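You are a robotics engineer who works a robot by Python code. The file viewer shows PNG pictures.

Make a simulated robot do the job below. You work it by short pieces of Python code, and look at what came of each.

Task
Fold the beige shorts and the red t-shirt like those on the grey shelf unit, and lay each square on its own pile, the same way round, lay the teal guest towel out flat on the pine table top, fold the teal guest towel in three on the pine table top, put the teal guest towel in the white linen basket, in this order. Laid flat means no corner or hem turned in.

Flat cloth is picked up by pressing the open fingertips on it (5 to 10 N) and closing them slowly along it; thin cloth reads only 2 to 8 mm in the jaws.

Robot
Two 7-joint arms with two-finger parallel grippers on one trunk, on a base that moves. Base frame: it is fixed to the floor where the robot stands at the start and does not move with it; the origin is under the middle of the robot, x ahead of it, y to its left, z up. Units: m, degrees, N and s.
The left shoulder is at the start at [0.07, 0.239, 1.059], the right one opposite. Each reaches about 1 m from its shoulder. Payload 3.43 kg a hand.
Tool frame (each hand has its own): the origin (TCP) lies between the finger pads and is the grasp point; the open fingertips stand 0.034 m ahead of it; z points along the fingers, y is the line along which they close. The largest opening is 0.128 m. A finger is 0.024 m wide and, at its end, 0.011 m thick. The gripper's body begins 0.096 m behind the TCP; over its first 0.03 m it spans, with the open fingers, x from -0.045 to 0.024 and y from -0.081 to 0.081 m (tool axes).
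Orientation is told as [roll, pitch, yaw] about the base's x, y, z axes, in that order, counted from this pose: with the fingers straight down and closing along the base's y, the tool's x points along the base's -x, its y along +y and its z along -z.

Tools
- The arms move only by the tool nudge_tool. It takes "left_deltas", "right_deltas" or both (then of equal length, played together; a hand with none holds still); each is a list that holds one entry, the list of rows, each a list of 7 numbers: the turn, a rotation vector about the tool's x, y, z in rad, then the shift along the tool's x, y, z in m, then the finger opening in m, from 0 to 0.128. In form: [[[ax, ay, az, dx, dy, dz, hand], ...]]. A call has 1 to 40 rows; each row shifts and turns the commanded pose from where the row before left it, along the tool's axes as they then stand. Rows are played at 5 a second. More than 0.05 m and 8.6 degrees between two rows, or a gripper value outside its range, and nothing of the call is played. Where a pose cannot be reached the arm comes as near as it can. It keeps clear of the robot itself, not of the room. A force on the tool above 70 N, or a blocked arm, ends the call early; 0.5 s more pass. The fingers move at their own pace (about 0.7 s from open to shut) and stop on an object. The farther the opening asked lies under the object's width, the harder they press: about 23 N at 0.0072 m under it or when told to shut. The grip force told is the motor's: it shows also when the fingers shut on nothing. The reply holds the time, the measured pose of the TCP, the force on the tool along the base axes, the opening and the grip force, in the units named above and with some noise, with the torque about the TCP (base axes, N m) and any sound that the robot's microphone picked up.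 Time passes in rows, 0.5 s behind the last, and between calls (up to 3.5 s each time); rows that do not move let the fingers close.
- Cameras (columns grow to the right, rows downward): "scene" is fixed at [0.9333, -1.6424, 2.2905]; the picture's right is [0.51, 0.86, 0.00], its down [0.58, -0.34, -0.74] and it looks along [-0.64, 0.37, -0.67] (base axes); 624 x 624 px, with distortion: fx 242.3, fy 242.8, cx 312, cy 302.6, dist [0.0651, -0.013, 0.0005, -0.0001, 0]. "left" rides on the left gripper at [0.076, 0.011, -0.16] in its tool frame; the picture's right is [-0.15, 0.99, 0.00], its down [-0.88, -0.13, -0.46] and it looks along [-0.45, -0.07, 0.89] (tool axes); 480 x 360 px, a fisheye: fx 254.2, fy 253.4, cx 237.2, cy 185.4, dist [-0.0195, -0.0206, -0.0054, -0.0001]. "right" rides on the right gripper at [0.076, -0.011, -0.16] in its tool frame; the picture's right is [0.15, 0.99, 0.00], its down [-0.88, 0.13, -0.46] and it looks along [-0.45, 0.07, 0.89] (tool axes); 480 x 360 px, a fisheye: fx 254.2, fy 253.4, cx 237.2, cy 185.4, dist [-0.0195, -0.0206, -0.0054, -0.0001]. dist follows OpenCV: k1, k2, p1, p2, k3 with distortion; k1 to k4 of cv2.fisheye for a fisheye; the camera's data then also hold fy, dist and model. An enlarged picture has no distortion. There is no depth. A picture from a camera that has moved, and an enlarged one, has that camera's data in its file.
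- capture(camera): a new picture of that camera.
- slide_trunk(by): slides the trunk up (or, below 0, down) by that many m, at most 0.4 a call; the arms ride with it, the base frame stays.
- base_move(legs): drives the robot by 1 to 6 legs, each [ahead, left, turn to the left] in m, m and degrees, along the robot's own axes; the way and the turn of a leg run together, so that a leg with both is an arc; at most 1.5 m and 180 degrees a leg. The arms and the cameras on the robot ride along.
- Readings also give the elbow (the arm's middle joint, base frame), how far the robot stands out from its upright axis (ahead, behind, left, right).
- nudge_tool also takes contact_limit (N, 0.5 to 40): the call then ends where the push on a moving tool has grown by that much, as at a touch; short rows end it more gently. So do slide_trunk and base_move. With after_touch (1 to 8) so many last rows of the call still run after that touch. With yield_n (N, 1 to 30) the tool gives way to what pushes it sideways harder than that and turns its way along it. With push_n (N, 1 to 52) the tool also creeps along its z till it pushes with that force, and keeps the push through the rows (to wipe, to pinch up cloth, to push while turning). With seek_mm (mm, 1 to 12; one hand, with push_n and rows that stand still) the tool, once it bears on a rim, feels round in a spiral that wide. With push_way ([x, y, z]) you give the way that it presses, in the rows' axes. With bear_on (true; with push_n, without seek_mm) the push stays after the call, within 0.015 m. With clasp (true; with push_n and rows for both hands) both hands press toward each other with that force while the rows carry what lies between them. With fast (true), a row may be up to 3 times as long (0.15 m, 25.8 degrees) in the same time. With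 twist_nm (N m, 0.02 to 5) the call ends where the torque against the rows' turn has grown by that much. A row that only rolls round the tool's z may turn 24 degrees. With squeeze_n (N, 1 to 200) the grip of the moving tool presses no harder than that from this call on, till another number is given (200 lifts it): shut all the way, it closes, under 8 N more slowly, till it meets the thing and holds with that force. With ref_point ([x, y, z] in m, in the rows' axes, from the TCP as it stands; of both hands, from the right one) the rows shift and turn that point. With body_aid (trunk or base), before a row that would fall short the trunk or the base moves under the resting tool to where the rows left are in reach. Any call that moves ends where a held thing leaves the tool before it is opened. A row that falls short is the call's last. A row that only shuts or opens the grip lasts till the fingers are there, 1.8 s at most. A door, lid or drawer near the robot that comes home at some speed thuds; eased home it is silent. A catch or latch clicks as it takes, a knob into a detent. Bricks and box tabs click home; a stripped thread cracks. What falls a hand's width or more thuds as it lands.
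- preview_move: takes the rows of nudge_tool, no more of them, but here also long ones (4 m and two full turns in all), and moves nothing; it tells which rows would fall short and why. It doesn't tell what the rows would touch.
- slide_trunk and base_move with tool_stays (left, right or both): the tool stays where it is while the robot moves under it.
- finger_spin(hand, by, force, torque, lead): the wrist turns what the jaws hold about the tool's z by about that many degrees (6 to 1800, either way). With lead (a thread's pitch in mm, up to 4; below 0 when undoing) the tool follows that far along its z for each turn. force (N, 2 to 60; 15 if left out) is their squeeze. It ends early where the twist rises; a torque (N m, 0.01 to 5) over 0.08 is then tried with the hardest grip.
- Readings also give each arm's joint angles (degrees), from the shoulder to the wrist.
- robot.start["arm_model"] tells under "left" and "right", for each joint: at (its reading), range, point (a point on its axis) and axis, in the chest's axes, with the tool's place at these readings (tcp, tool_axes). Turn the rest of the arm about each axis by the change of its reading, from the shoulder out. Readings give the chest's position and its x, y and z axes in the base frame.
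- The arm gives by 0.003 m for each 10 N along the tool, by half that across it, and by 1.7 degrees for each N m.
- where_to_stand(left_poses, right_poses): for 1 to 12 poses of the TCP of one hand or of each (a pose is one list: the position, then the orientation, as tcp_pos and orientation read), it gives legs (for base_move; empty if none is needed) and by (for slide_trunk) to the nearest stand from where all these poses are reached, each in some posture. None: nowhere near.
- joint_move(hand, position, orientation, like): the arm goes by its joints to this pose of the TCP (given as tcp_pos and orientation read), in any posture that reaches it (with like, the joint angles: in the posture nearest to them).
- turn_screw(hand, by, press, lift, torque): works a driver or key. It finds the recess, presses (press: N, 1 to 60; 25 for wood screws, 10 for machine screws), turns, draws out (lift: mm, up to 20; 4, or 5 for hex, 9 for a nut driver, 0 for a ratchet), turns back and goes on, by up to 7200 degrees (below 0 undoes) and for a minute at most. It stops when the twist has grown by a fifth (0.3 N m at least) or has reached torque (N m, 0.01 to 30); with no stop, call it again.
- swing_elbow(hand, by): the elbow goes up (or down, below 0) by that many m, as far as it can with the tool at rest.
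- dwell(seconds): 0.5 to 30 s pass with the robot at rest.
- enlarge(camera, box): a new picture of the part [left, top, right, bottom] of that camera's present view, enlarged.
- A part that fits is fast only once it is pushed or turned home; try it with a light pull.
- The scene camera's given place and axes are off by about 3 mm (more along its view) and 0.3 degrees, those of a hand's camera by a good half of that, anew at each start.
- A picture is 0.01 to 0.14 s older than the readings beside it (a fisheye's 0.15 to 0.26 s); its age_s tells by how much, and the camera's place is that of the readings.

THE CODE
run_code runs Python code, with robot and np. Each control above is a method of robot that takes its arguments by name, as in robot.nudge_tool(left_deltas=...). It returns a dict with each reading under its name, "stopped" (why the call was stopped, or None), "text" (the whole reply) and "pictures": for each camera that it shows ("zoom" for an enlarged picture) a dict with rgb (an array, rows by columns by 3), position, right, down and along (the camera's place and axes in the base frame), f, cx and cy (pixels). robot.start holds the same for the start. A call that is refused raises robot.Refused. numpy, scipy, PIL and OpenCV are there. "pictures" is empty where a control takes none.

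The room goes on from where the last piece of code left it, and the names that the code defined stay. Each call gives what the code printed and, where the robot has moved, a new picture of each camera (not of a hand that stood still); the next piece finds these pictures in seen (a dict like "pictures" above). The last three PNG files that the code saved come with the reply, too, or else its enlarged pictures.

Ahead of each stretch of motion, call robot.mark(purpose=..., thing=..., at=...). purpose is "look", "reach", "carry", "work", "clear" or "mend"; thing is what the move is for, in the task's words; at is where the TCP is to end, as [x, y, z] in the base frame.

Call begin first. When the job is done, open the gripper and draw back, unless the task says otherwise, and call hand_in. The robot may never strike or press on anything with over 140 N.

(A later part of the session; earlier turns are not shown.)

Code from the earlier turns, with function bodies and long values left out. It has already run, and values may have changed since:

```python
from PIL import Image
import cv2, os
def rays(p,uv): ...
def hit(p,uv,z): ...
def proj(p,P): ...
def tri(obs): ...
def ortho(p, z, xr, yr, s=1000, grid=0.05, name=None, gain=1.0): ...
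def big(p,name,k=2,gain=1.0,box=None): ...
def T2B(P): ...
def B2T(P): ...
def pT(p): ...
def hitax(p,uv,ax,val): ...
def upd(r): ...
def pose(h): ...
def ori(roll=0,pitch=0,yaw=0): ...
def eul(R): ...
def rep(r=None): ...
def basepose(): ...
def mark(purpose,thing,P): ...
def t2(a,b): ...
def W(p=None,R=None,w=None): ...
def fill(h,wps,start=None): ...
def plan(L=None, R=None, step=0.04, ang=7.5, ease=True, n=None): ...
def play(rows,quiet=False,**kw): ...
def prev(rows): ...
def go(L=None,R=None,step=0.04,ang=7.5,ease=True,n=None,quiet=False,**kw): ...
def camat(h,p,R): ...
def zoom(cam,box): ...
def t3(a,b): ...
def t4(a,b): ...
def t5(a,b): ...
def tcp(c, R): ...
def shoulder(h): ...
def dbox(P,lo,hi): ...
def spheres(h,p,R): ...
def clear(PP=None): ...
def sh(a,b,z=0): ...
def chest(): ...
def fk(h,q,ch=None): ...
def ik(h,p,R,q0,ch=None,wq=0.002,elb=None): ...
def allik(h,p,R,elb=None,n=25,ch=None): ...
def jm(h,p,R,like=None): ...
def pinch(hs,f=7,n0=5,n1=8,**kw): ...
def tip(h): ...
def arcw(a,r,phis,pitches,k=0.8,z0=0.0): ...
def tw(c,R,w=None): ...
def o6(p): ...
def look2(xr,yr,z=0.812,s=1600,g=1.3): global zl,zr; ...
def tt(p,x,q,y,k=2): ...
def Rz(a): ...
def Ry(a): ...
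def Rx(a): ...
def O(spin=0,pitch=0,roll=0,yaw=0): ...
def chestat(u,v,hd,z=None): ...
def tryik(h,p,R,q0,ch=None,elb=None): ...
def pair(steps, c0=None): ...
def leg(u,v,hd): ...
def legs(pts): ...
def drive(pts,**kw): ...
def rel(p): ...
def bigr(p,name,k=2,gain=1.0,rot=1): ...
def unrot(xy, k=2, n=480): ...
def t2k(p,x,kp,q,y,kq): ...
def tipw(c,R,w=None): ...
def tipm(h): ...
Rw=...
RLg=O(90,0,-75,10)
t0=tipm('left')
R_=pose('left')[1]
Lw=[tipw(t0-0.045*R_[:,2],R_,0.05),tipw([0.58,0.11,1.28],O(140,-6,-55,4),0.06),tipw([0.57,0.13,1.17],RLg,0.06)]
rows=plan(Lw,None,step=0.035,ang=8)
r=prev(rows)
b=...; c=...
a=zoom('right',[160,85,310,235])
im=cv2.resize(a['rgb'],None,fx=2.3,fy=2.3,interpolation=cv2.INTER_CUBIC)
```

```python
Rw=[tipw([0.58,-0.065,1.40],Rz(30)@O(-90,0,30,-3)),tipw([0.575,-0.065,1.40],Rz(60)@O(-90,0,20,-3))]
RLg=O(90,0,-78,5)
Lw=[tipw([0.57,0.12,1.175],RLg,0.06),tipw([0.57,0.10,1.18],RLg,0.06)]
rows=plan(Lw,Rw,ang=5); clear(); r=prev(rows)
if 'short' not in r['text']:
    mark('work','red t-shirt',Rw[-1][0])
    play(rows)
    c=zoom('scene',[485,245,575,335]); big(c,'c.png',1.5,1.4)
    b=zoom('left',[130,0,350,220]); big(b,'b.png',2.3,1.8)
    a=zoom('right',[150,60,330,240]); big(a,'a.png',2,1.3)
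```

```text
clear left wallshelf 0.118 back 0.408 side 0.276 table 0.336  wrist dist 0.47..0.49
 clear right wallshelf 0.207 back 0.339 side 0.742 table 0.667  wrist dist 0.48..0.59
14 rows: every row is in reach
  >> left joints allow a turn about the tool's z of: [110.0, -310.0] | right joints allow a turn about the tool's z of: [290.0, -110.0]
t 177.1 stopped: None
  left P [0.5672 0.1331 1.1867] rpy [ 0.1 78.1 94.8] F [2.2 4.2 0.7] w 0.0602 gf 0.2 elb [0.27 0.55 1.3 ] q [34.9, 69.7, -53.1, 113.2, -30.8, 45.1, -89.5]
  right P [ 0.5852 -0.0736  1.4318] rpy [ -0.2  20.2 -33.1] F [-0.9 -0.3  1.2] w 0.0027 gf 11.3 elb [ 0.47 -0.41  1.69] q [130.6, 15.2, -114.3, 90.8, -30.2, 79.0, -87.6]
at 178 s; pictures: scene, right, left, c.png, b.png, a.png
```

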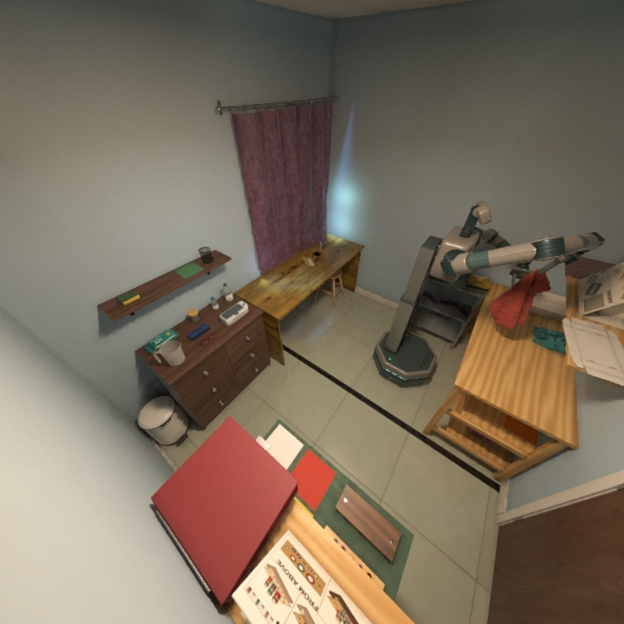

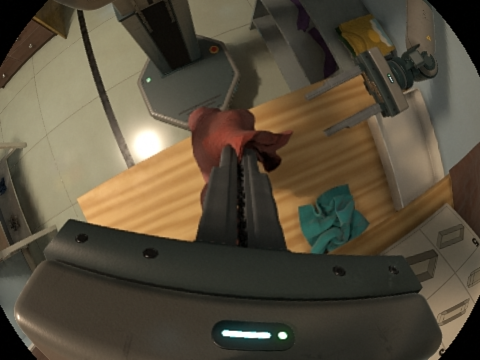

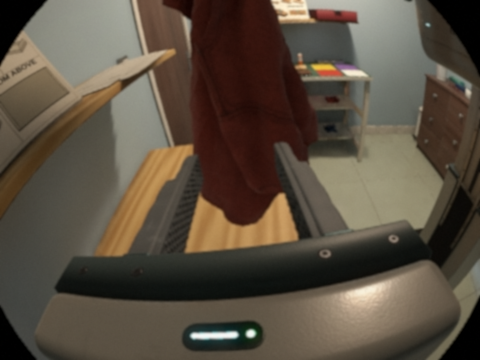

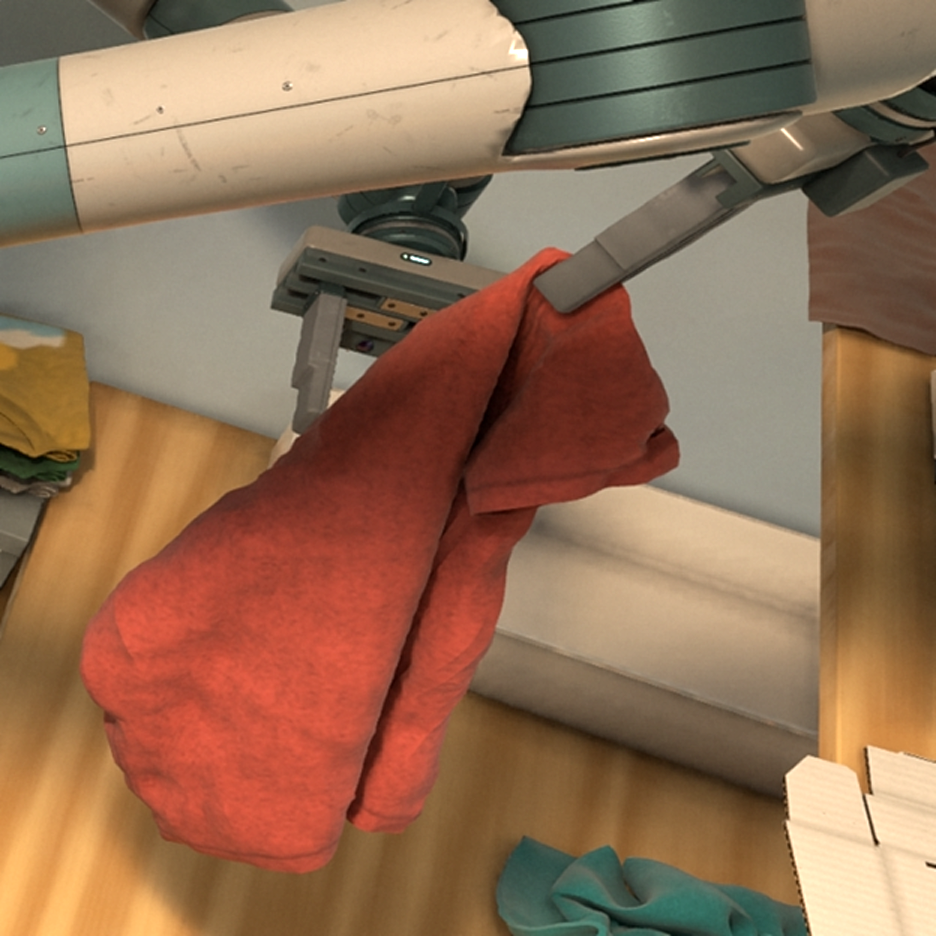

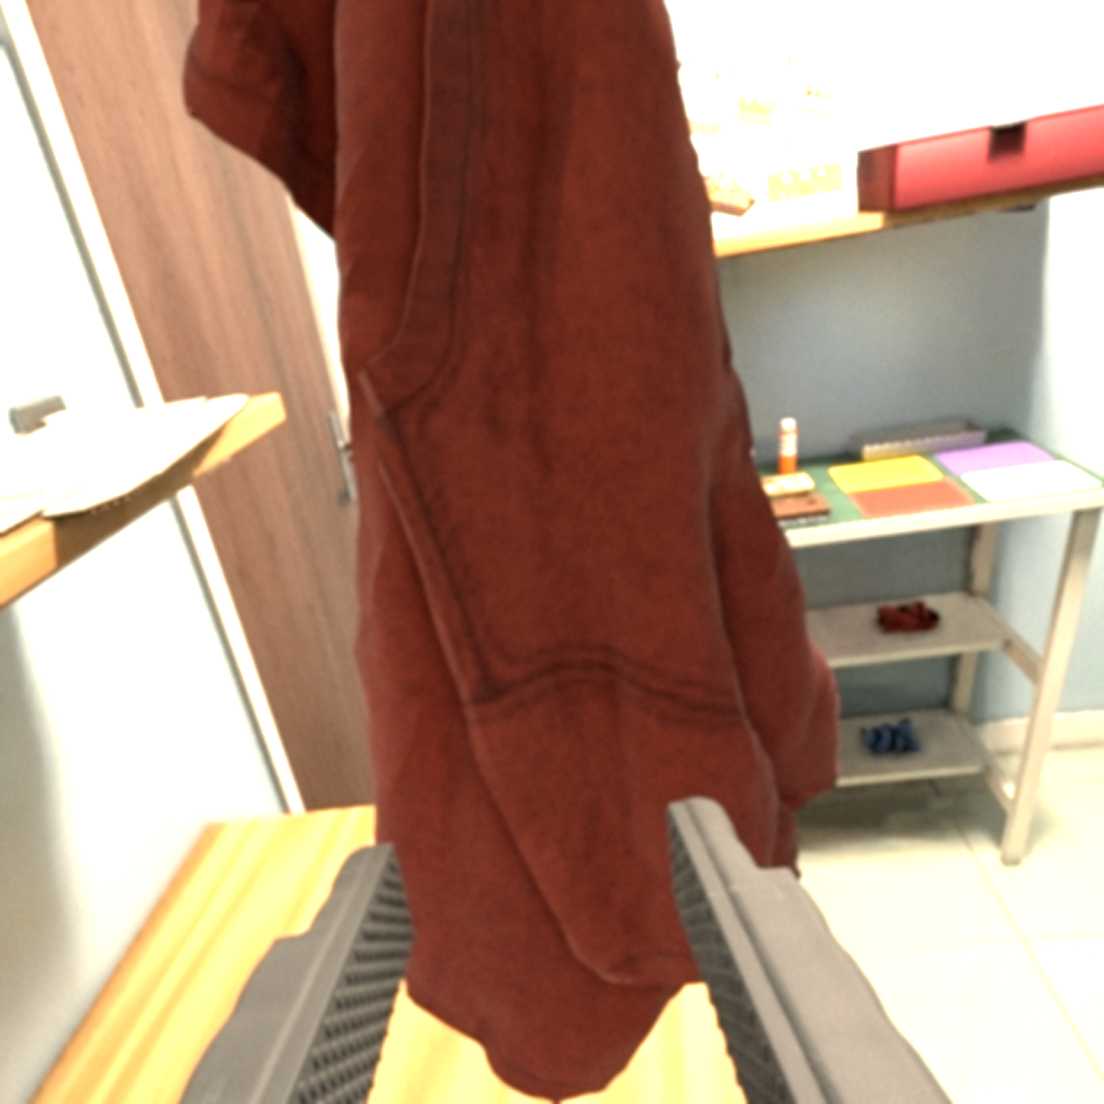

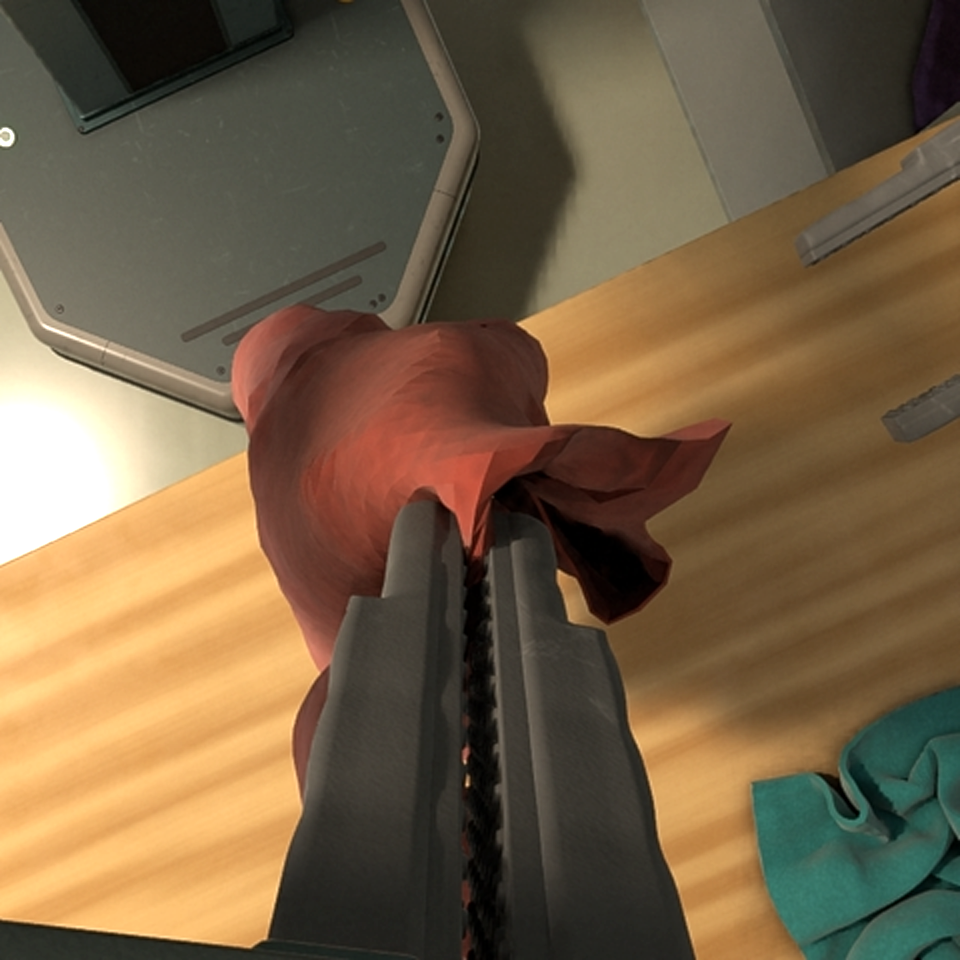

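```python
def overlay(pa,ka,pb,kb,feats,ax,vals,name,gain=1.3):
    im=cv2.resize(pb['rgb'],None,fx=kb,fy=kb,interpolation=cv2.INTER_CUBIC); im=np.clip(im*gain,0,255).astype(np.uint8)
    cols=[(0,255,0),(255,255,0),(0,255,255),(255,0,255),(255,255,255),(80,80,255)]
    for (n,xy),col in zip(feats,cols):
        for v in vals:
            P=hitax(pa,np.array([xy])/ka,ax,v); q=(proj(pb,P)[0]*kb).astype(int)
            cv2.circle(im,(int(q[0]),int(q[1])),3,col,-1); cv2.putText(im,'%d'%round(v*100),(int(q[0])+3,int(q[1])-3),0,0.45,col,1)
        print(n,hitax(pa,np.array([xy])/ka,ax,vals[0]).round(3),hitax(pa,np.array([xy])/ka,ax,vals[-1]).round(3))
    Image.fromarray(im).save(name)
a=zoom('right',[190,100,310,220])
overlay(b,2.3,a,2.3,[('J',(470,705)),('neck',(362,372)),('mid',(590,665)),('armpit',(742,715)),('cuff',(575,950))],1,np.arange(-0.08,0.05,0.02),'a.png',1.5)
```

```text
J [[ 0.61  -0.08   1.143]] [[0.587 0.04  1.194]]
neck [[ 0.624 -0.08   1.263]] [[0.596 0.04  1.273]]
mid [[ 0.559 -0.08   1.154]] [[0.554 0.04  1.201]]
armpit [[ 0.5   -0.08   1.125]] [[0.515 0.04  1.182]]
cuff [[ 0.582 -0.08   1.009]] [[0.569 0.04  1.106]]
at 178 s; pictures: a.png
```

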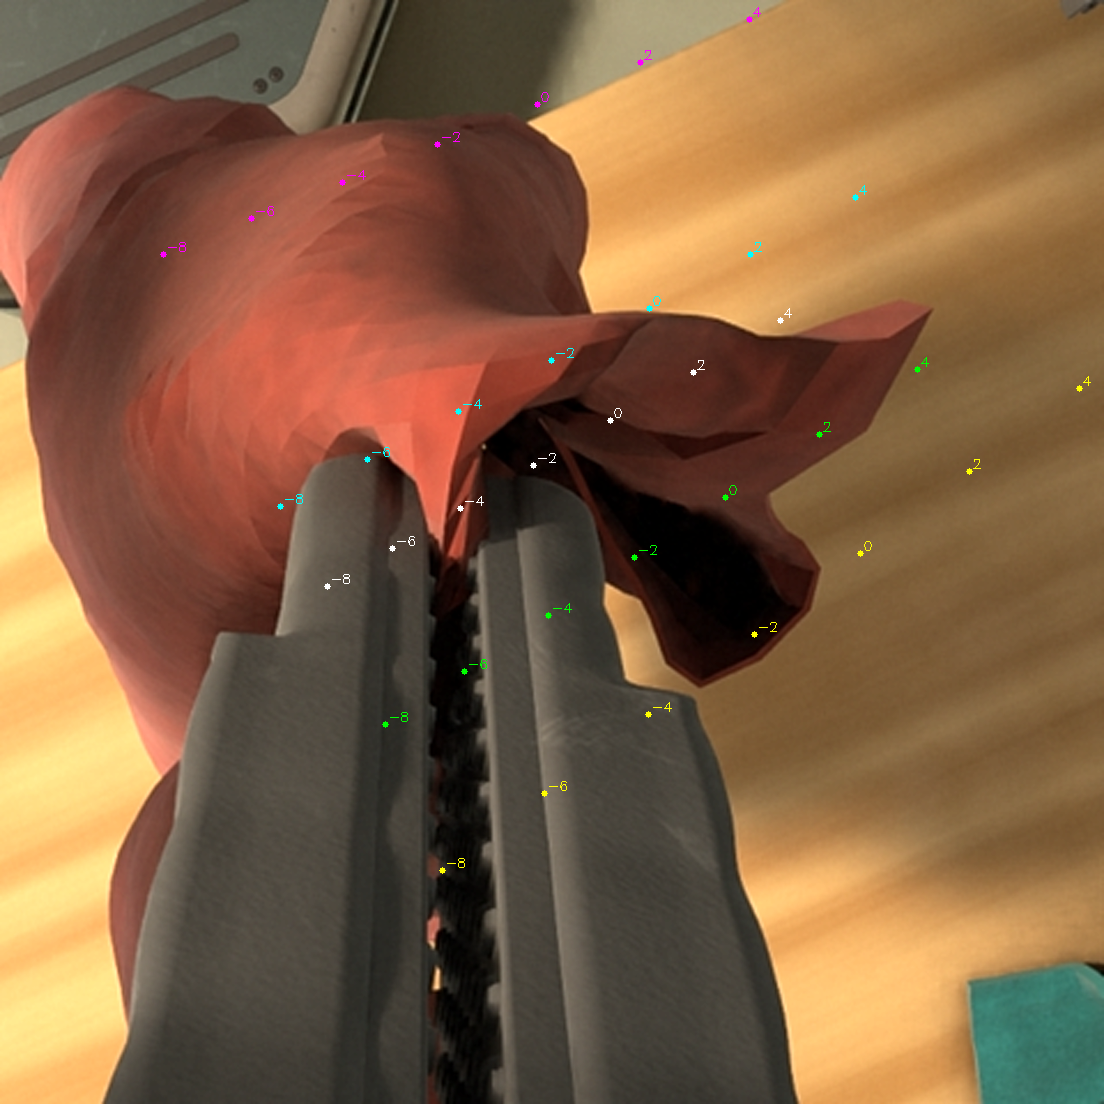

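```python
Rw=[tipw([0.585,-0.06,1.40],Rz(95)@O(-90,0,8,-3)),tipw([0.60,-0.055,1.40],Rz(130)@O(-90,0,-5,-3))]
RLg=O(90,0,-78,-5)
Lw=[tipw([0.568,0.09,1.18],O(90,0,-78,0),0.055),tipw([0.565,0.08,1.18],RLg,0.055)]
rows=plan(Lw,Rw,ang=5.5); clear(); r=prev(rows)
if 'short' not in r['text']:
    mark('work','red t-shirt',Rw[-1][0])
    play(rows)
    b=zoom('left',[130,0,350,220]); big(b,'b.png',2.3,1.8)
    a=zoom('right',[160,60,330,230]); big(a,'a.png',2.3,1.4)
```

```text
clear left wallshelf 0.097 back 0.387 side 0.299 table 0.340  wrist dist 0.48..0.51
 clear right wallshelf 0.200 back 0.338 side 0.693 table 0.695  wrist dist 0.56..0.60
15 rows: every row is in reach
  >> left joints allow a turn about the tool's z of: [110.0, -310.0] | right joints allow a turn about the tool's z of: [350.0, -40.0]
t 181.3 stopped: None
  left P [0.5673 0.1132 1.1871] rpy [ 0.6 78.1 85.7] F [2.2 4.9 1.4] w 0.0542 gf 0.2 elb [0.3  0.53 1.28] q [40.1, 64.0, -54.9, 108.4, -33.9, 55.5, -87.1]
  right P [ 0.5972 -0.0565  1.4347] rpy [-0.  -5.1 37.2] F [-0.2 -0.5 -1.1] w 0.0029 gf 11.2 elb [ 0.48 -0.4   1.68] q [128.4, 13.9, -101.3, 98.4, -56.9, 80.6, -138.4]
at 182 s; pictures: scene, right, left, b.png, a.png
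```

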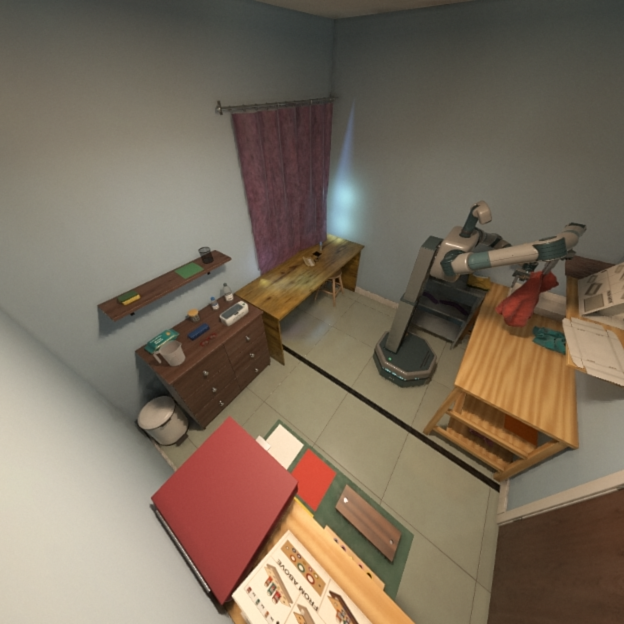

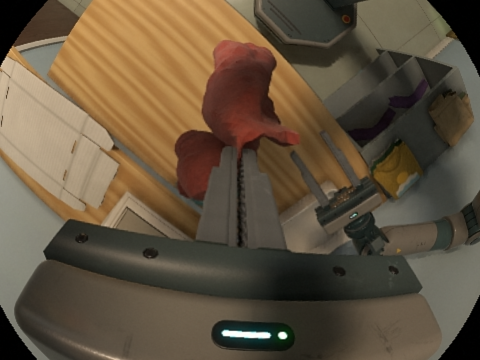

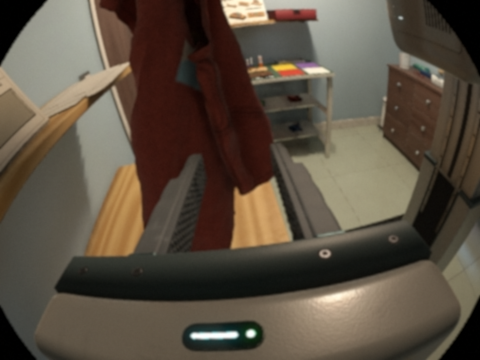

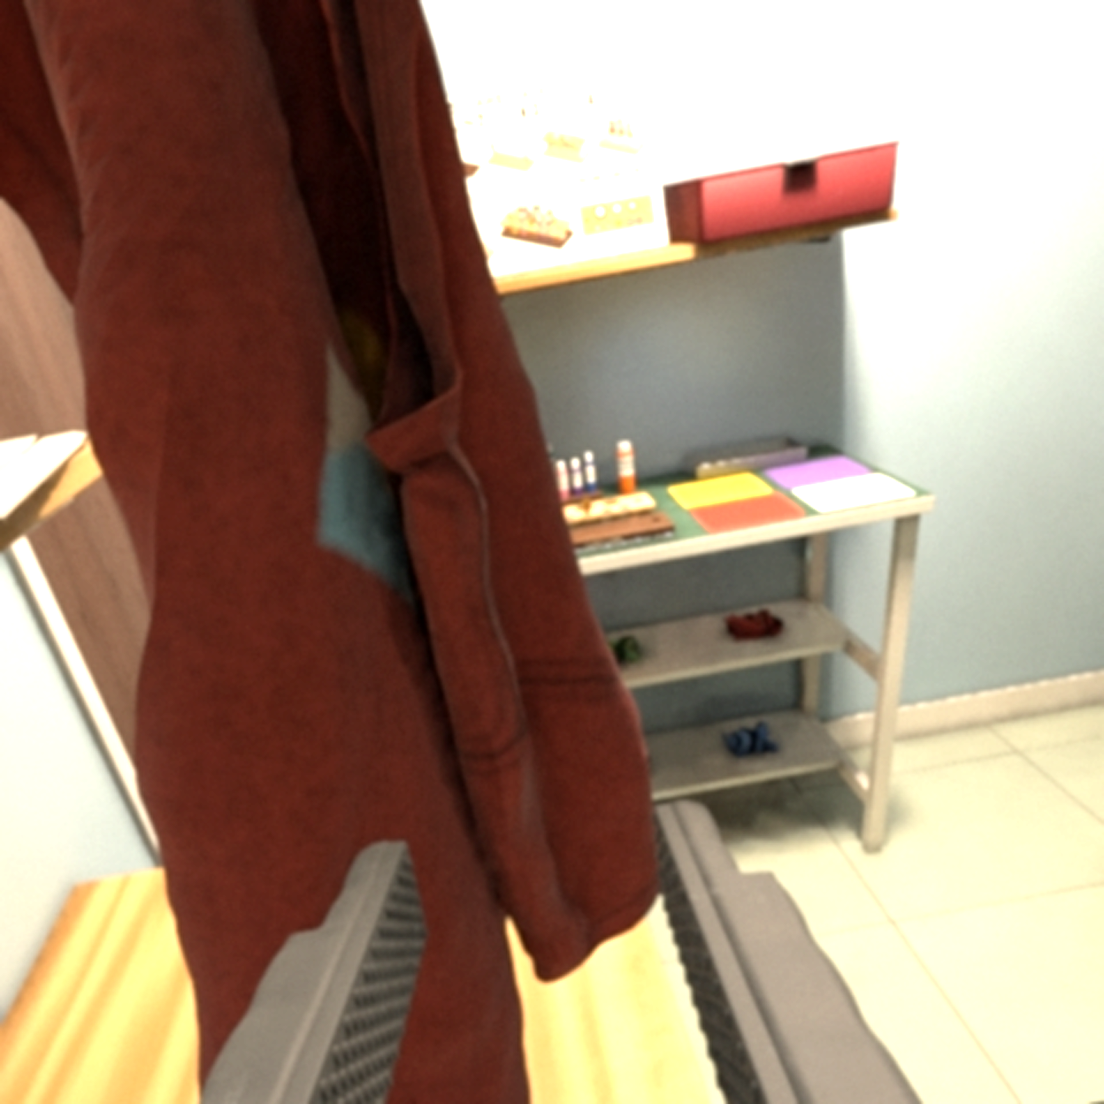

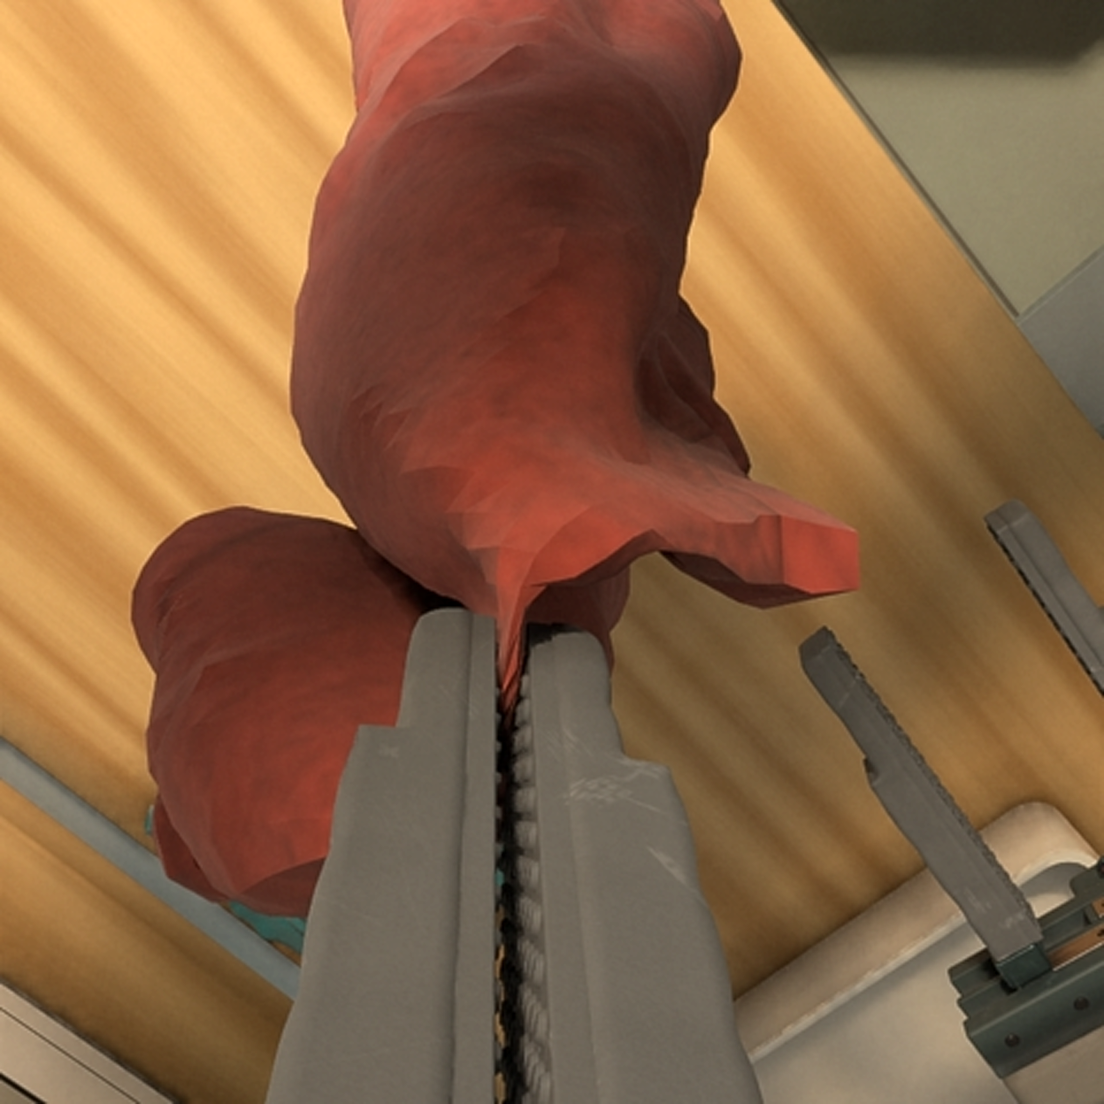

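```python
overlay(b,2.3,a,2.3,[('J',(520,738)),('neck',(368,437)),('mid',(600,672)),('front',(460,760)),('cuff',(545,980))],1,np.arange(-0.08,0.05,0.02),'a.png',1.5)
bprev=b
mark('reach','red t-shirt',[0.565,0.0,1.17])
go([tipw([0.57,0.035,1.175],RLg,0.055)],step=0.02)
b=zoom('left',[150,20,330,200]); big(b,'b.png',2.3,2.0)
```

```text
J [[ 0.557 -0.08   1.136]] [[0.561 0.04  1.193]]
neck [[ 0.59  -0.08   1.248]] [[0.582 0.04  1.264]]
mid [[ 0.523 -0.08   1.157]] [[0.539 0.04  1.206]]
front [[ 0.582 -0.08   1.131]] [[0.577 0.04  1.19 ]]
cuff [[ 0.564 -0.08   1.01 ]] [[0.566 0.04  1.112]]
  >> left joints allow a turn about the tool's z of: [110.0, -310.0]
t 183.8 stopped: None
  left P [0.5732 0.068  1.1822] rpy [-0.4 77.8 84.6] F [2.3 4.  1.3] w 0.0542 gf 0.1 elb [0.33 0.51 1.26] q [42.1, 59.4, -57.1, 110.0, -38.8, 50.9, -82.6]
  right P [ 0.5974 -0.0565  1.4346] rpy [-0.  -5.  37.1] F [ 0.1 -0.4 -1.5] w 0.0029 gf 11.4 elb [ 0.48 -0.4   1.68] q [128.4, 13.9, -101.3, 98.4, -56.8, 80.6, -138.3]
at 184 s; pictures: scene, left, a.png, b.png
```

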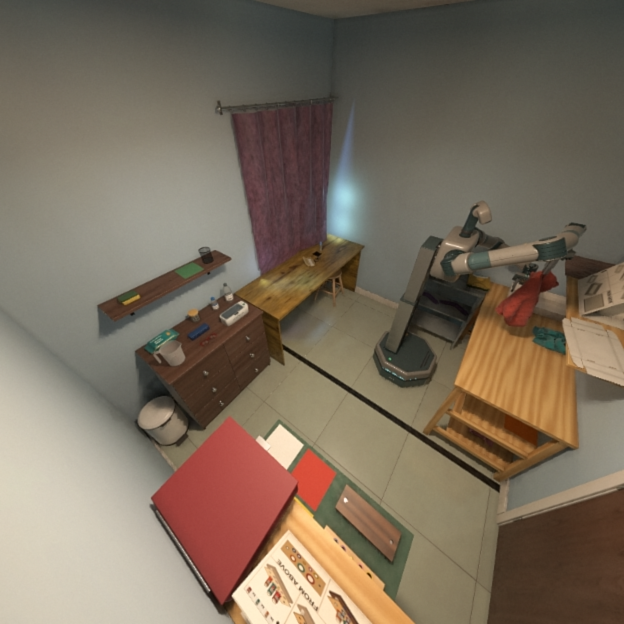

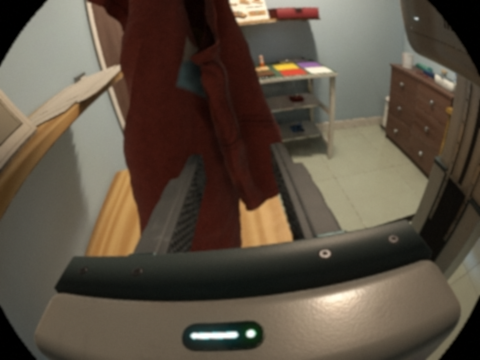

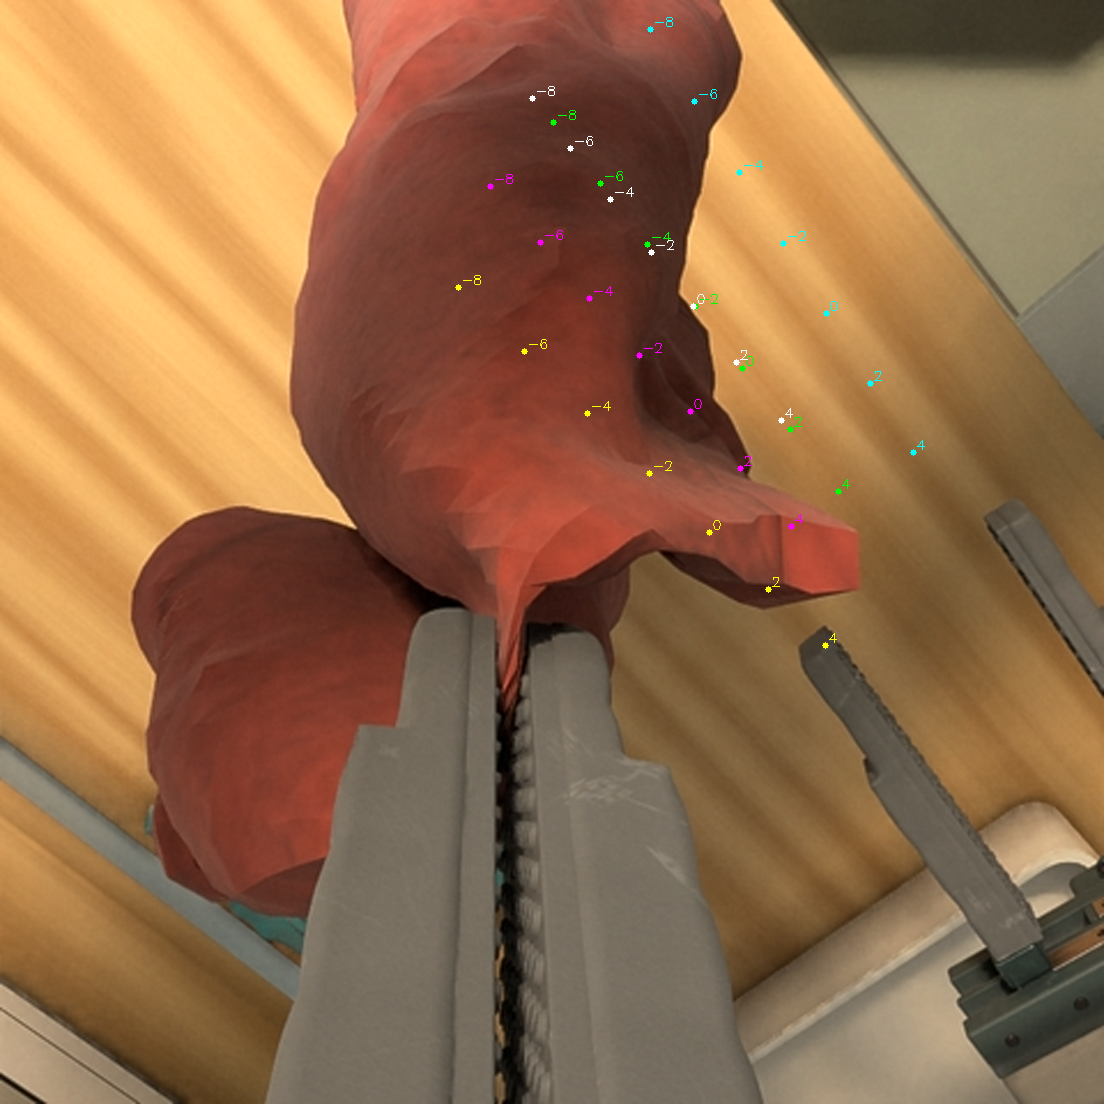

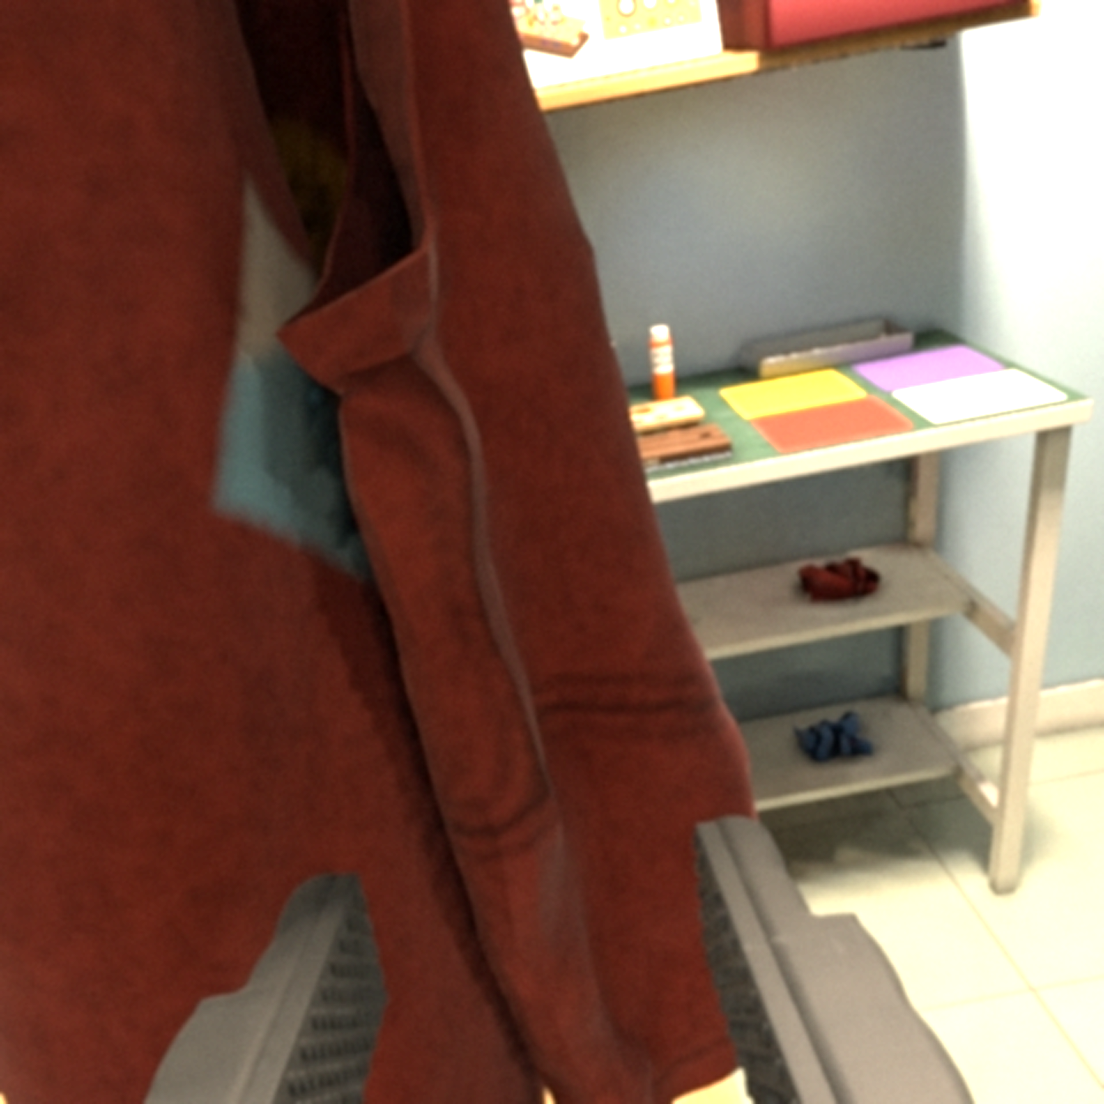

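```python
for n,x,y in (('ridge J',(522,738),(548,795)),('edge J',(460,755),(450,830)),('neck',(368,437),(279,333)),('back',(612,675),(712,705)),('print',(318,542),(214,510))):
    print(n,t2k(bprev,x,2.3,b,y,2.3))
print(tipm('left'))
```

```text
ridge J (array([ 0.559, -0.042,  1.153]), [0.0011, 0.0011])
edge J (array([ 0.581, -0.01 ,  1.167]), [0.0015, 0.0015])
neck (array([0.566, 0.283, 1.299]), [0.0013, 0.0013])
back (array([0.531, 0.004, 1.19 ]), [0.0002, 0.0002])
print (array([0.593, 0.084, 1.257]), [0.0015, 0.0015])
[0.5704 0.0349 1.175 ]
at 184 s; pictures: none, as the robot has not moved
```

```python
RLg=O(90,0,-78,0)
rows=plan([tipw([0.568,-0.040,1.168],RLg,0.055)],step=0.02)
rows['left']+=[[0,0,0,0,0,0,w] for w in (0.036,0.018,0.0,0.0)]
play(rows)
b=zoom('left',[150,40,330,220]); big(b,'b.png',2.0,2.0)
a=zoom('right',[200,50,370,220]); big(a,'a.png',2.0,1.4)
```

```text
>> left joints allow a turn about the tool's z of: [120.0, -330.0]
t 186.7 stopped: None
  left P [ 0.5679 -0.0061  1.1756] rpy [ 1.4 78.2 91.4] F [2.4 4.1 1.1] w 0.0027 gf 14.5 elb [0.35 0.49 1.24] q [44.6, 54.7, -63.9, 116.6, -48.1, 35.1, -73.1]
  right P [ 0.5974 -0.0565  1.4346] rpy [-0.  -5.  37.1] F [-0.1 -0.3 -1. ] w 0.0029 gf 11.1 elb [ 0.48 -0.4   1.68] q [128.4, 13.8, -101.4, 98.4, -56.8, 80.6, -138.3]
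at 188 s; pictures: scene, left, b.png, a.png
```

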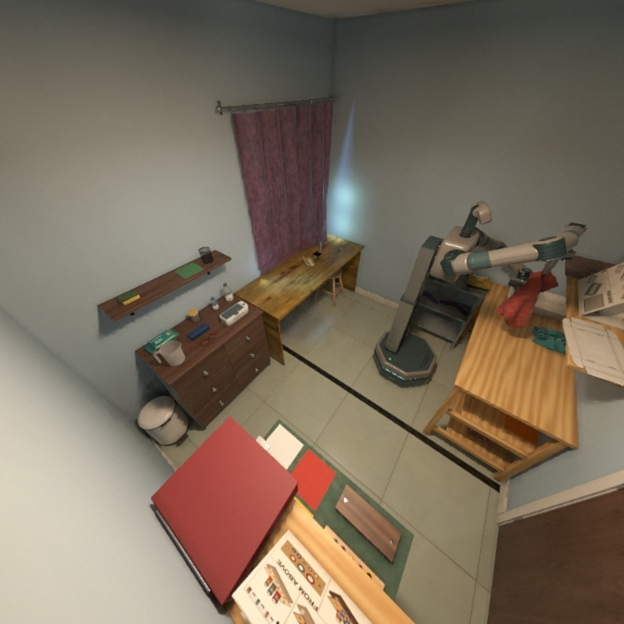

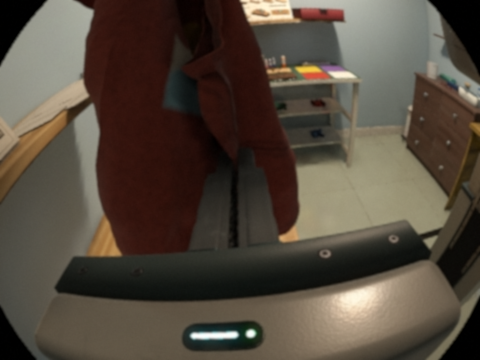

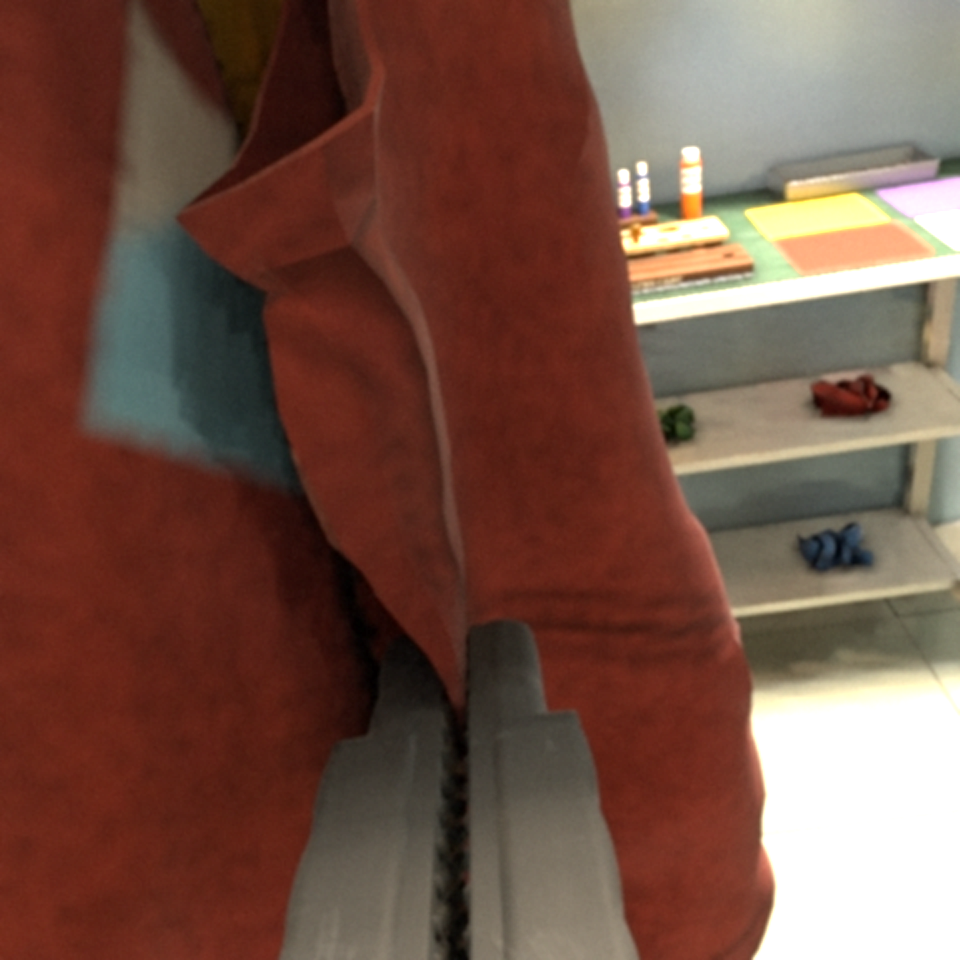

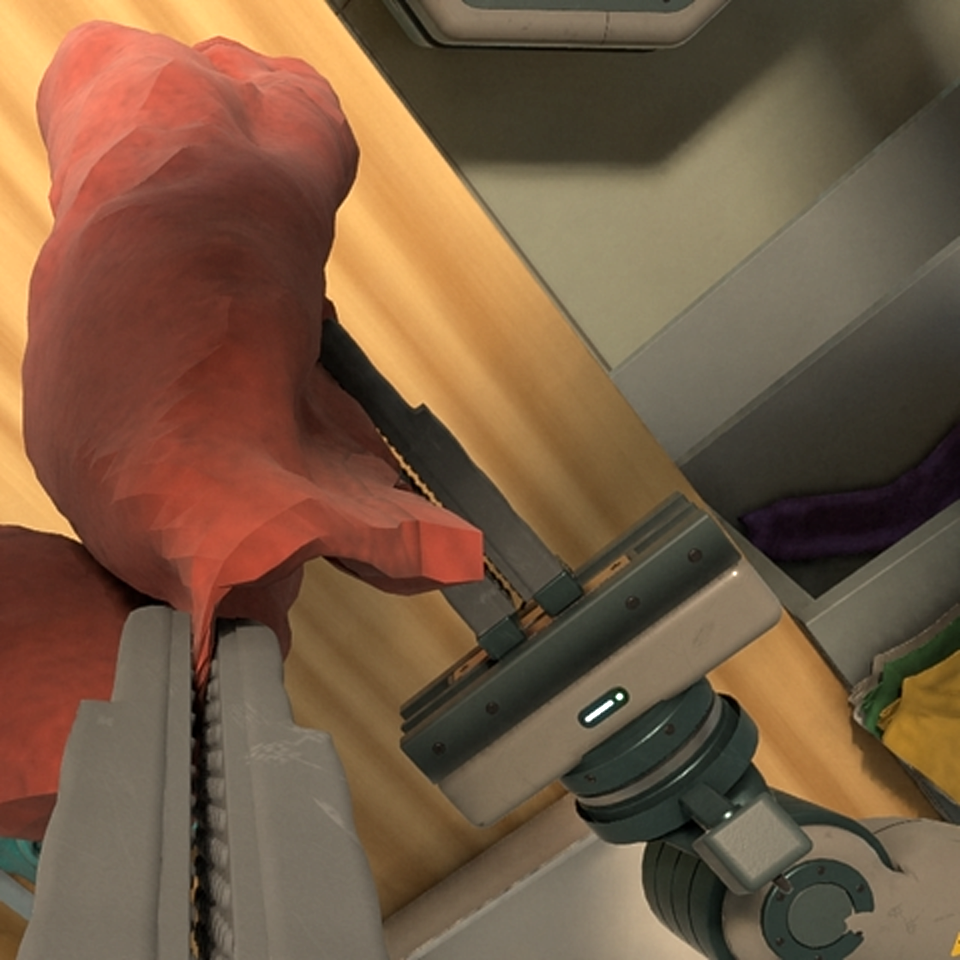

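```python
Rw=[tipw([0.595,-0.09,1.385],Rz(85)@O(-90,0,5,-3)),tipw([0.59,-0.15,1.36],Rz(40)@O(-90,0,15,-3)),tipw([0.58,-0.205,1.33],O(-90,0,22,0))]
Lw=[tipw([0.572,0.02,1.20],O(90,0,-62,0)),tipw([0.576,0.045,1.26],O(90,0,-42,0)),tipw([0.58,0.035,1.33],O(90,0,-22,0))]
rows=plan(Lw,Rw,ang=7.5); clear()
print(np.linalg.norm((plan.last['left'][0]+0.034*plan.last['left'][1][:,:,2])-(plan.last['right'][0]+0.034*plan.last['right'][1][:,:,2]),axis=1).round(3))
r=prev(rows)
if 'short' not in r['text']:
    mark('work','red t-shirt',Lw[-1][0])
    play(rows)
    c=zoom('scene',[485,255,575,345]); big(c,'c.png',1.6,1.4)
```

```text
clear left wallshelf 0.103 back 0.385 side 0.404 table 0.329  wrist dist 0.43..0.47
 clear right wallshelf 0.182 back 0.358 side 0.702 table 0.623  wrist dist 0.46..0.57
[0.235 0.233 0.23  0.226 0.224 0.221 0.219 0.216 0.214 0.213 0.213 0.214
 0.216 0.219 0.222 0.224 0.228 0.232 0.237 0.24 ]
19 rows: every row is in reach
  >> left joints allow a turn about the tool's z of: [160.0, -220.0] | right joints allow a turn about the tool's z of: [220.0, -150.0]
t 193.9 stopped: None
  left P [0.5792 0.0469 1.3615] rpy [-0.3 22.1 89.8] F [ 1.4  0.4 -0.2] w 0.0027 gf 15.0 elb [0.47 0.44 1.49] q [99.6, 46.1, -75.9, 119.2, -68.9, 83.2, -13.3]
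  right P [ 0.5801 -0.2178  1.3609] rpy [  0.1  22.2 -89.8] F [-0.7 -0.3  1.9] w 0.0027 gf 10.8 elb [ 0.39 -0.58  1.66] q [136.2, 40.7, -125.9, 118.2, -48.1, 54.6, -34.1]
at 194 s; pictures: scene, right, left, c.png
```

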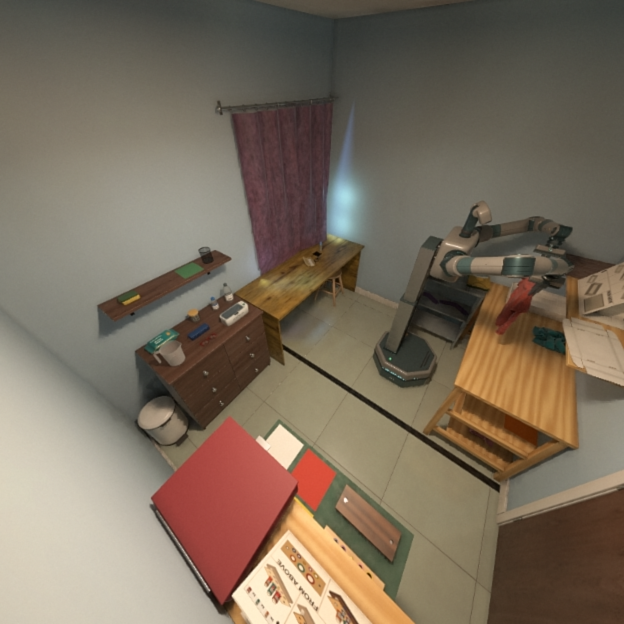

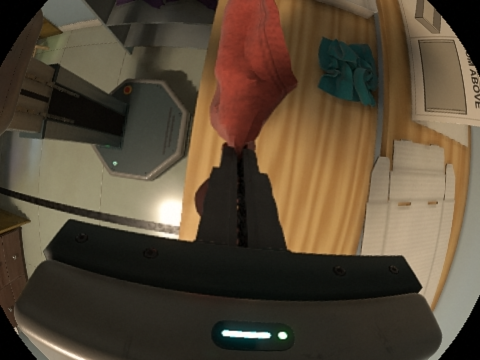

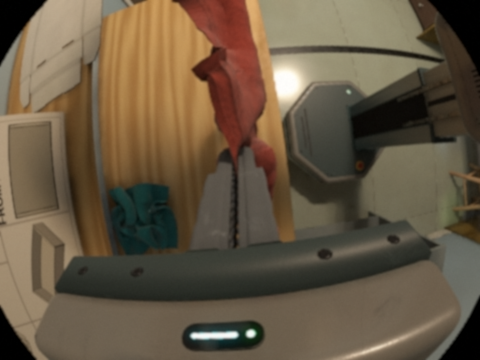

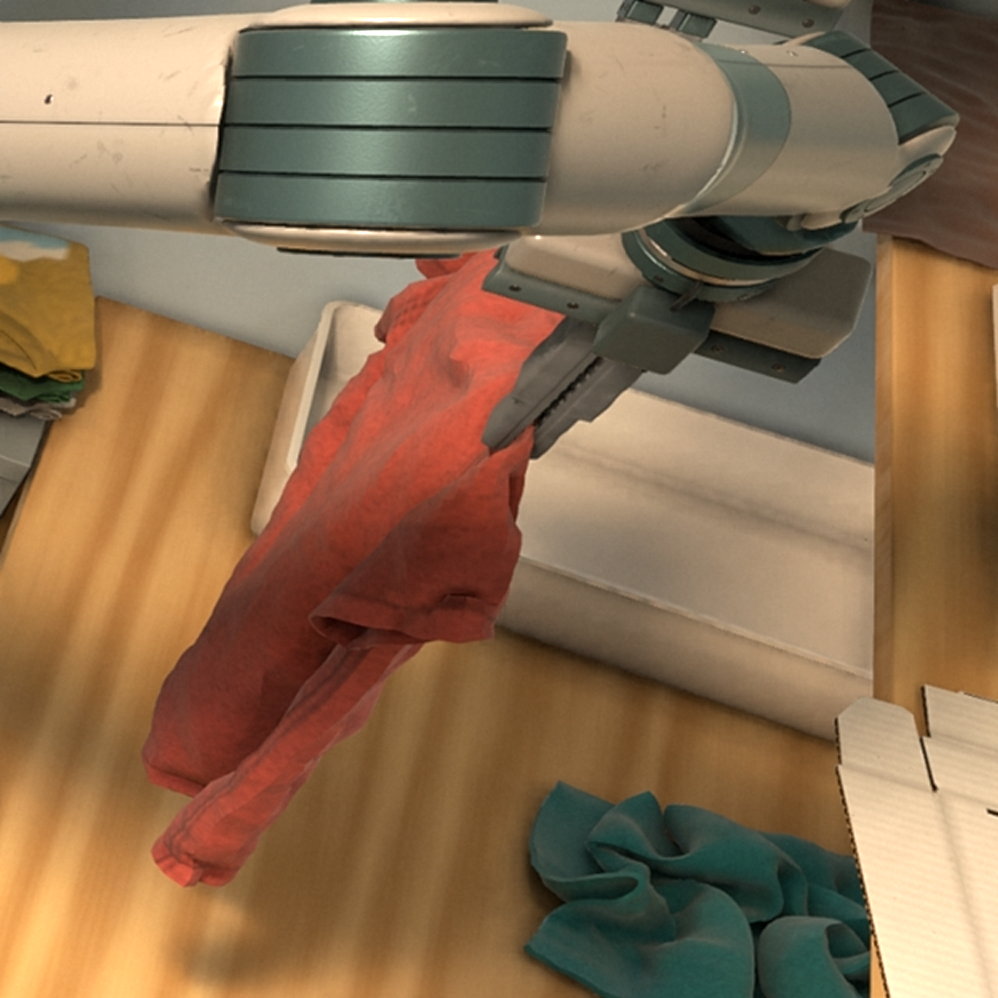

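```python
mark('carry','red t-shirt',[0.42,-0.14,1.04])
drive([(0.04,-0.265,0)])
u0,v0,hd=basepose()
RLs,RRs=O(90,0,-22,0),O(-90,0,22,0)
Lw=[tipw([0.425,-0.265+0.126,1.33],RLs)]; Rw=[tipw([0.425,-0.265-0.126,1.33],RRs)]
rows=plan(Lw,Rw,step=0.025); clear(); r=prev(rows)
if 'short' not in r['text']:
    play(rows)
    c=zoom('scene',[460,270,560,370]); big(c,'c.png',1.6,1.4)
    b=zoom('left',[140,0,340,200]); big(b,'b.png',2.0,1.3)
    a=zoom('right',[140,0,340,200]); big(a,'a.png',2.0,1.3)
```

```text
t 196.9 stopped: None
  left P [ 0.5416 -0.1279  1.361 ] rpy [-0.2 21.9 90.3] F [1.  0.2 0.1] w 0.0027 gf 14.7 elb [0.43 0.27 1.49] q [99.6, 46.0, -76.0, 119.2, -68.9, 83.3, -13.2]
  right P [ 0.5449 -0.3927  1.3608] rpy [  0.1  22.2 -89.3] F [-0.9 -0.7  1. ] w 0.0027 gf 10.5 elb [ 0.36 -0.76  1.66] q [136.2, 40.7, -125.9, 118.1, -48.1, 54.6, -34.2]
base [ 0.042 -0.259 -0.4  ]
 clear left wallshelf 0.219 back 0.424 side 0.700 table 0.623  wrist dist 0.35..0.45
 clear right wallshelf 0.216 back 0.420 side 1.081 table 0.622  wrist dist 0.35..0.46
6 rows: every row is in reach
  >> left joints allow a turn about the tool's z of: [180.0, -180.0] | right joints allow a turn about the tool's z of: [210.0, -170.0]
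t 199.6 stopped: None
  left P [ 0.4237 -0.1266  1.3618] rpy [-0.1 22.2 89.9] F [1.5 0.1 0.3] w 0.0027 gf 14.8 elb [0.4  0.29 1.5 ] q [103.0, 50.6, -72.9, 138.3, -64.7, 79.1, 1.6]
  right P [ 0.4249 -0.404   1.3613] rpy [ -0.1  21.9 -89.9] F [-1.   0.1  1.7] w 0.0027 gf 10.8 elb [ 0.31 -0.8   1.66] q [143.3, 48.2, -123.4, 137.9, -52.6, 52.6, -18.7]
at 201 s; pictures: scene, right, left, c.png, b.png, a.png
```

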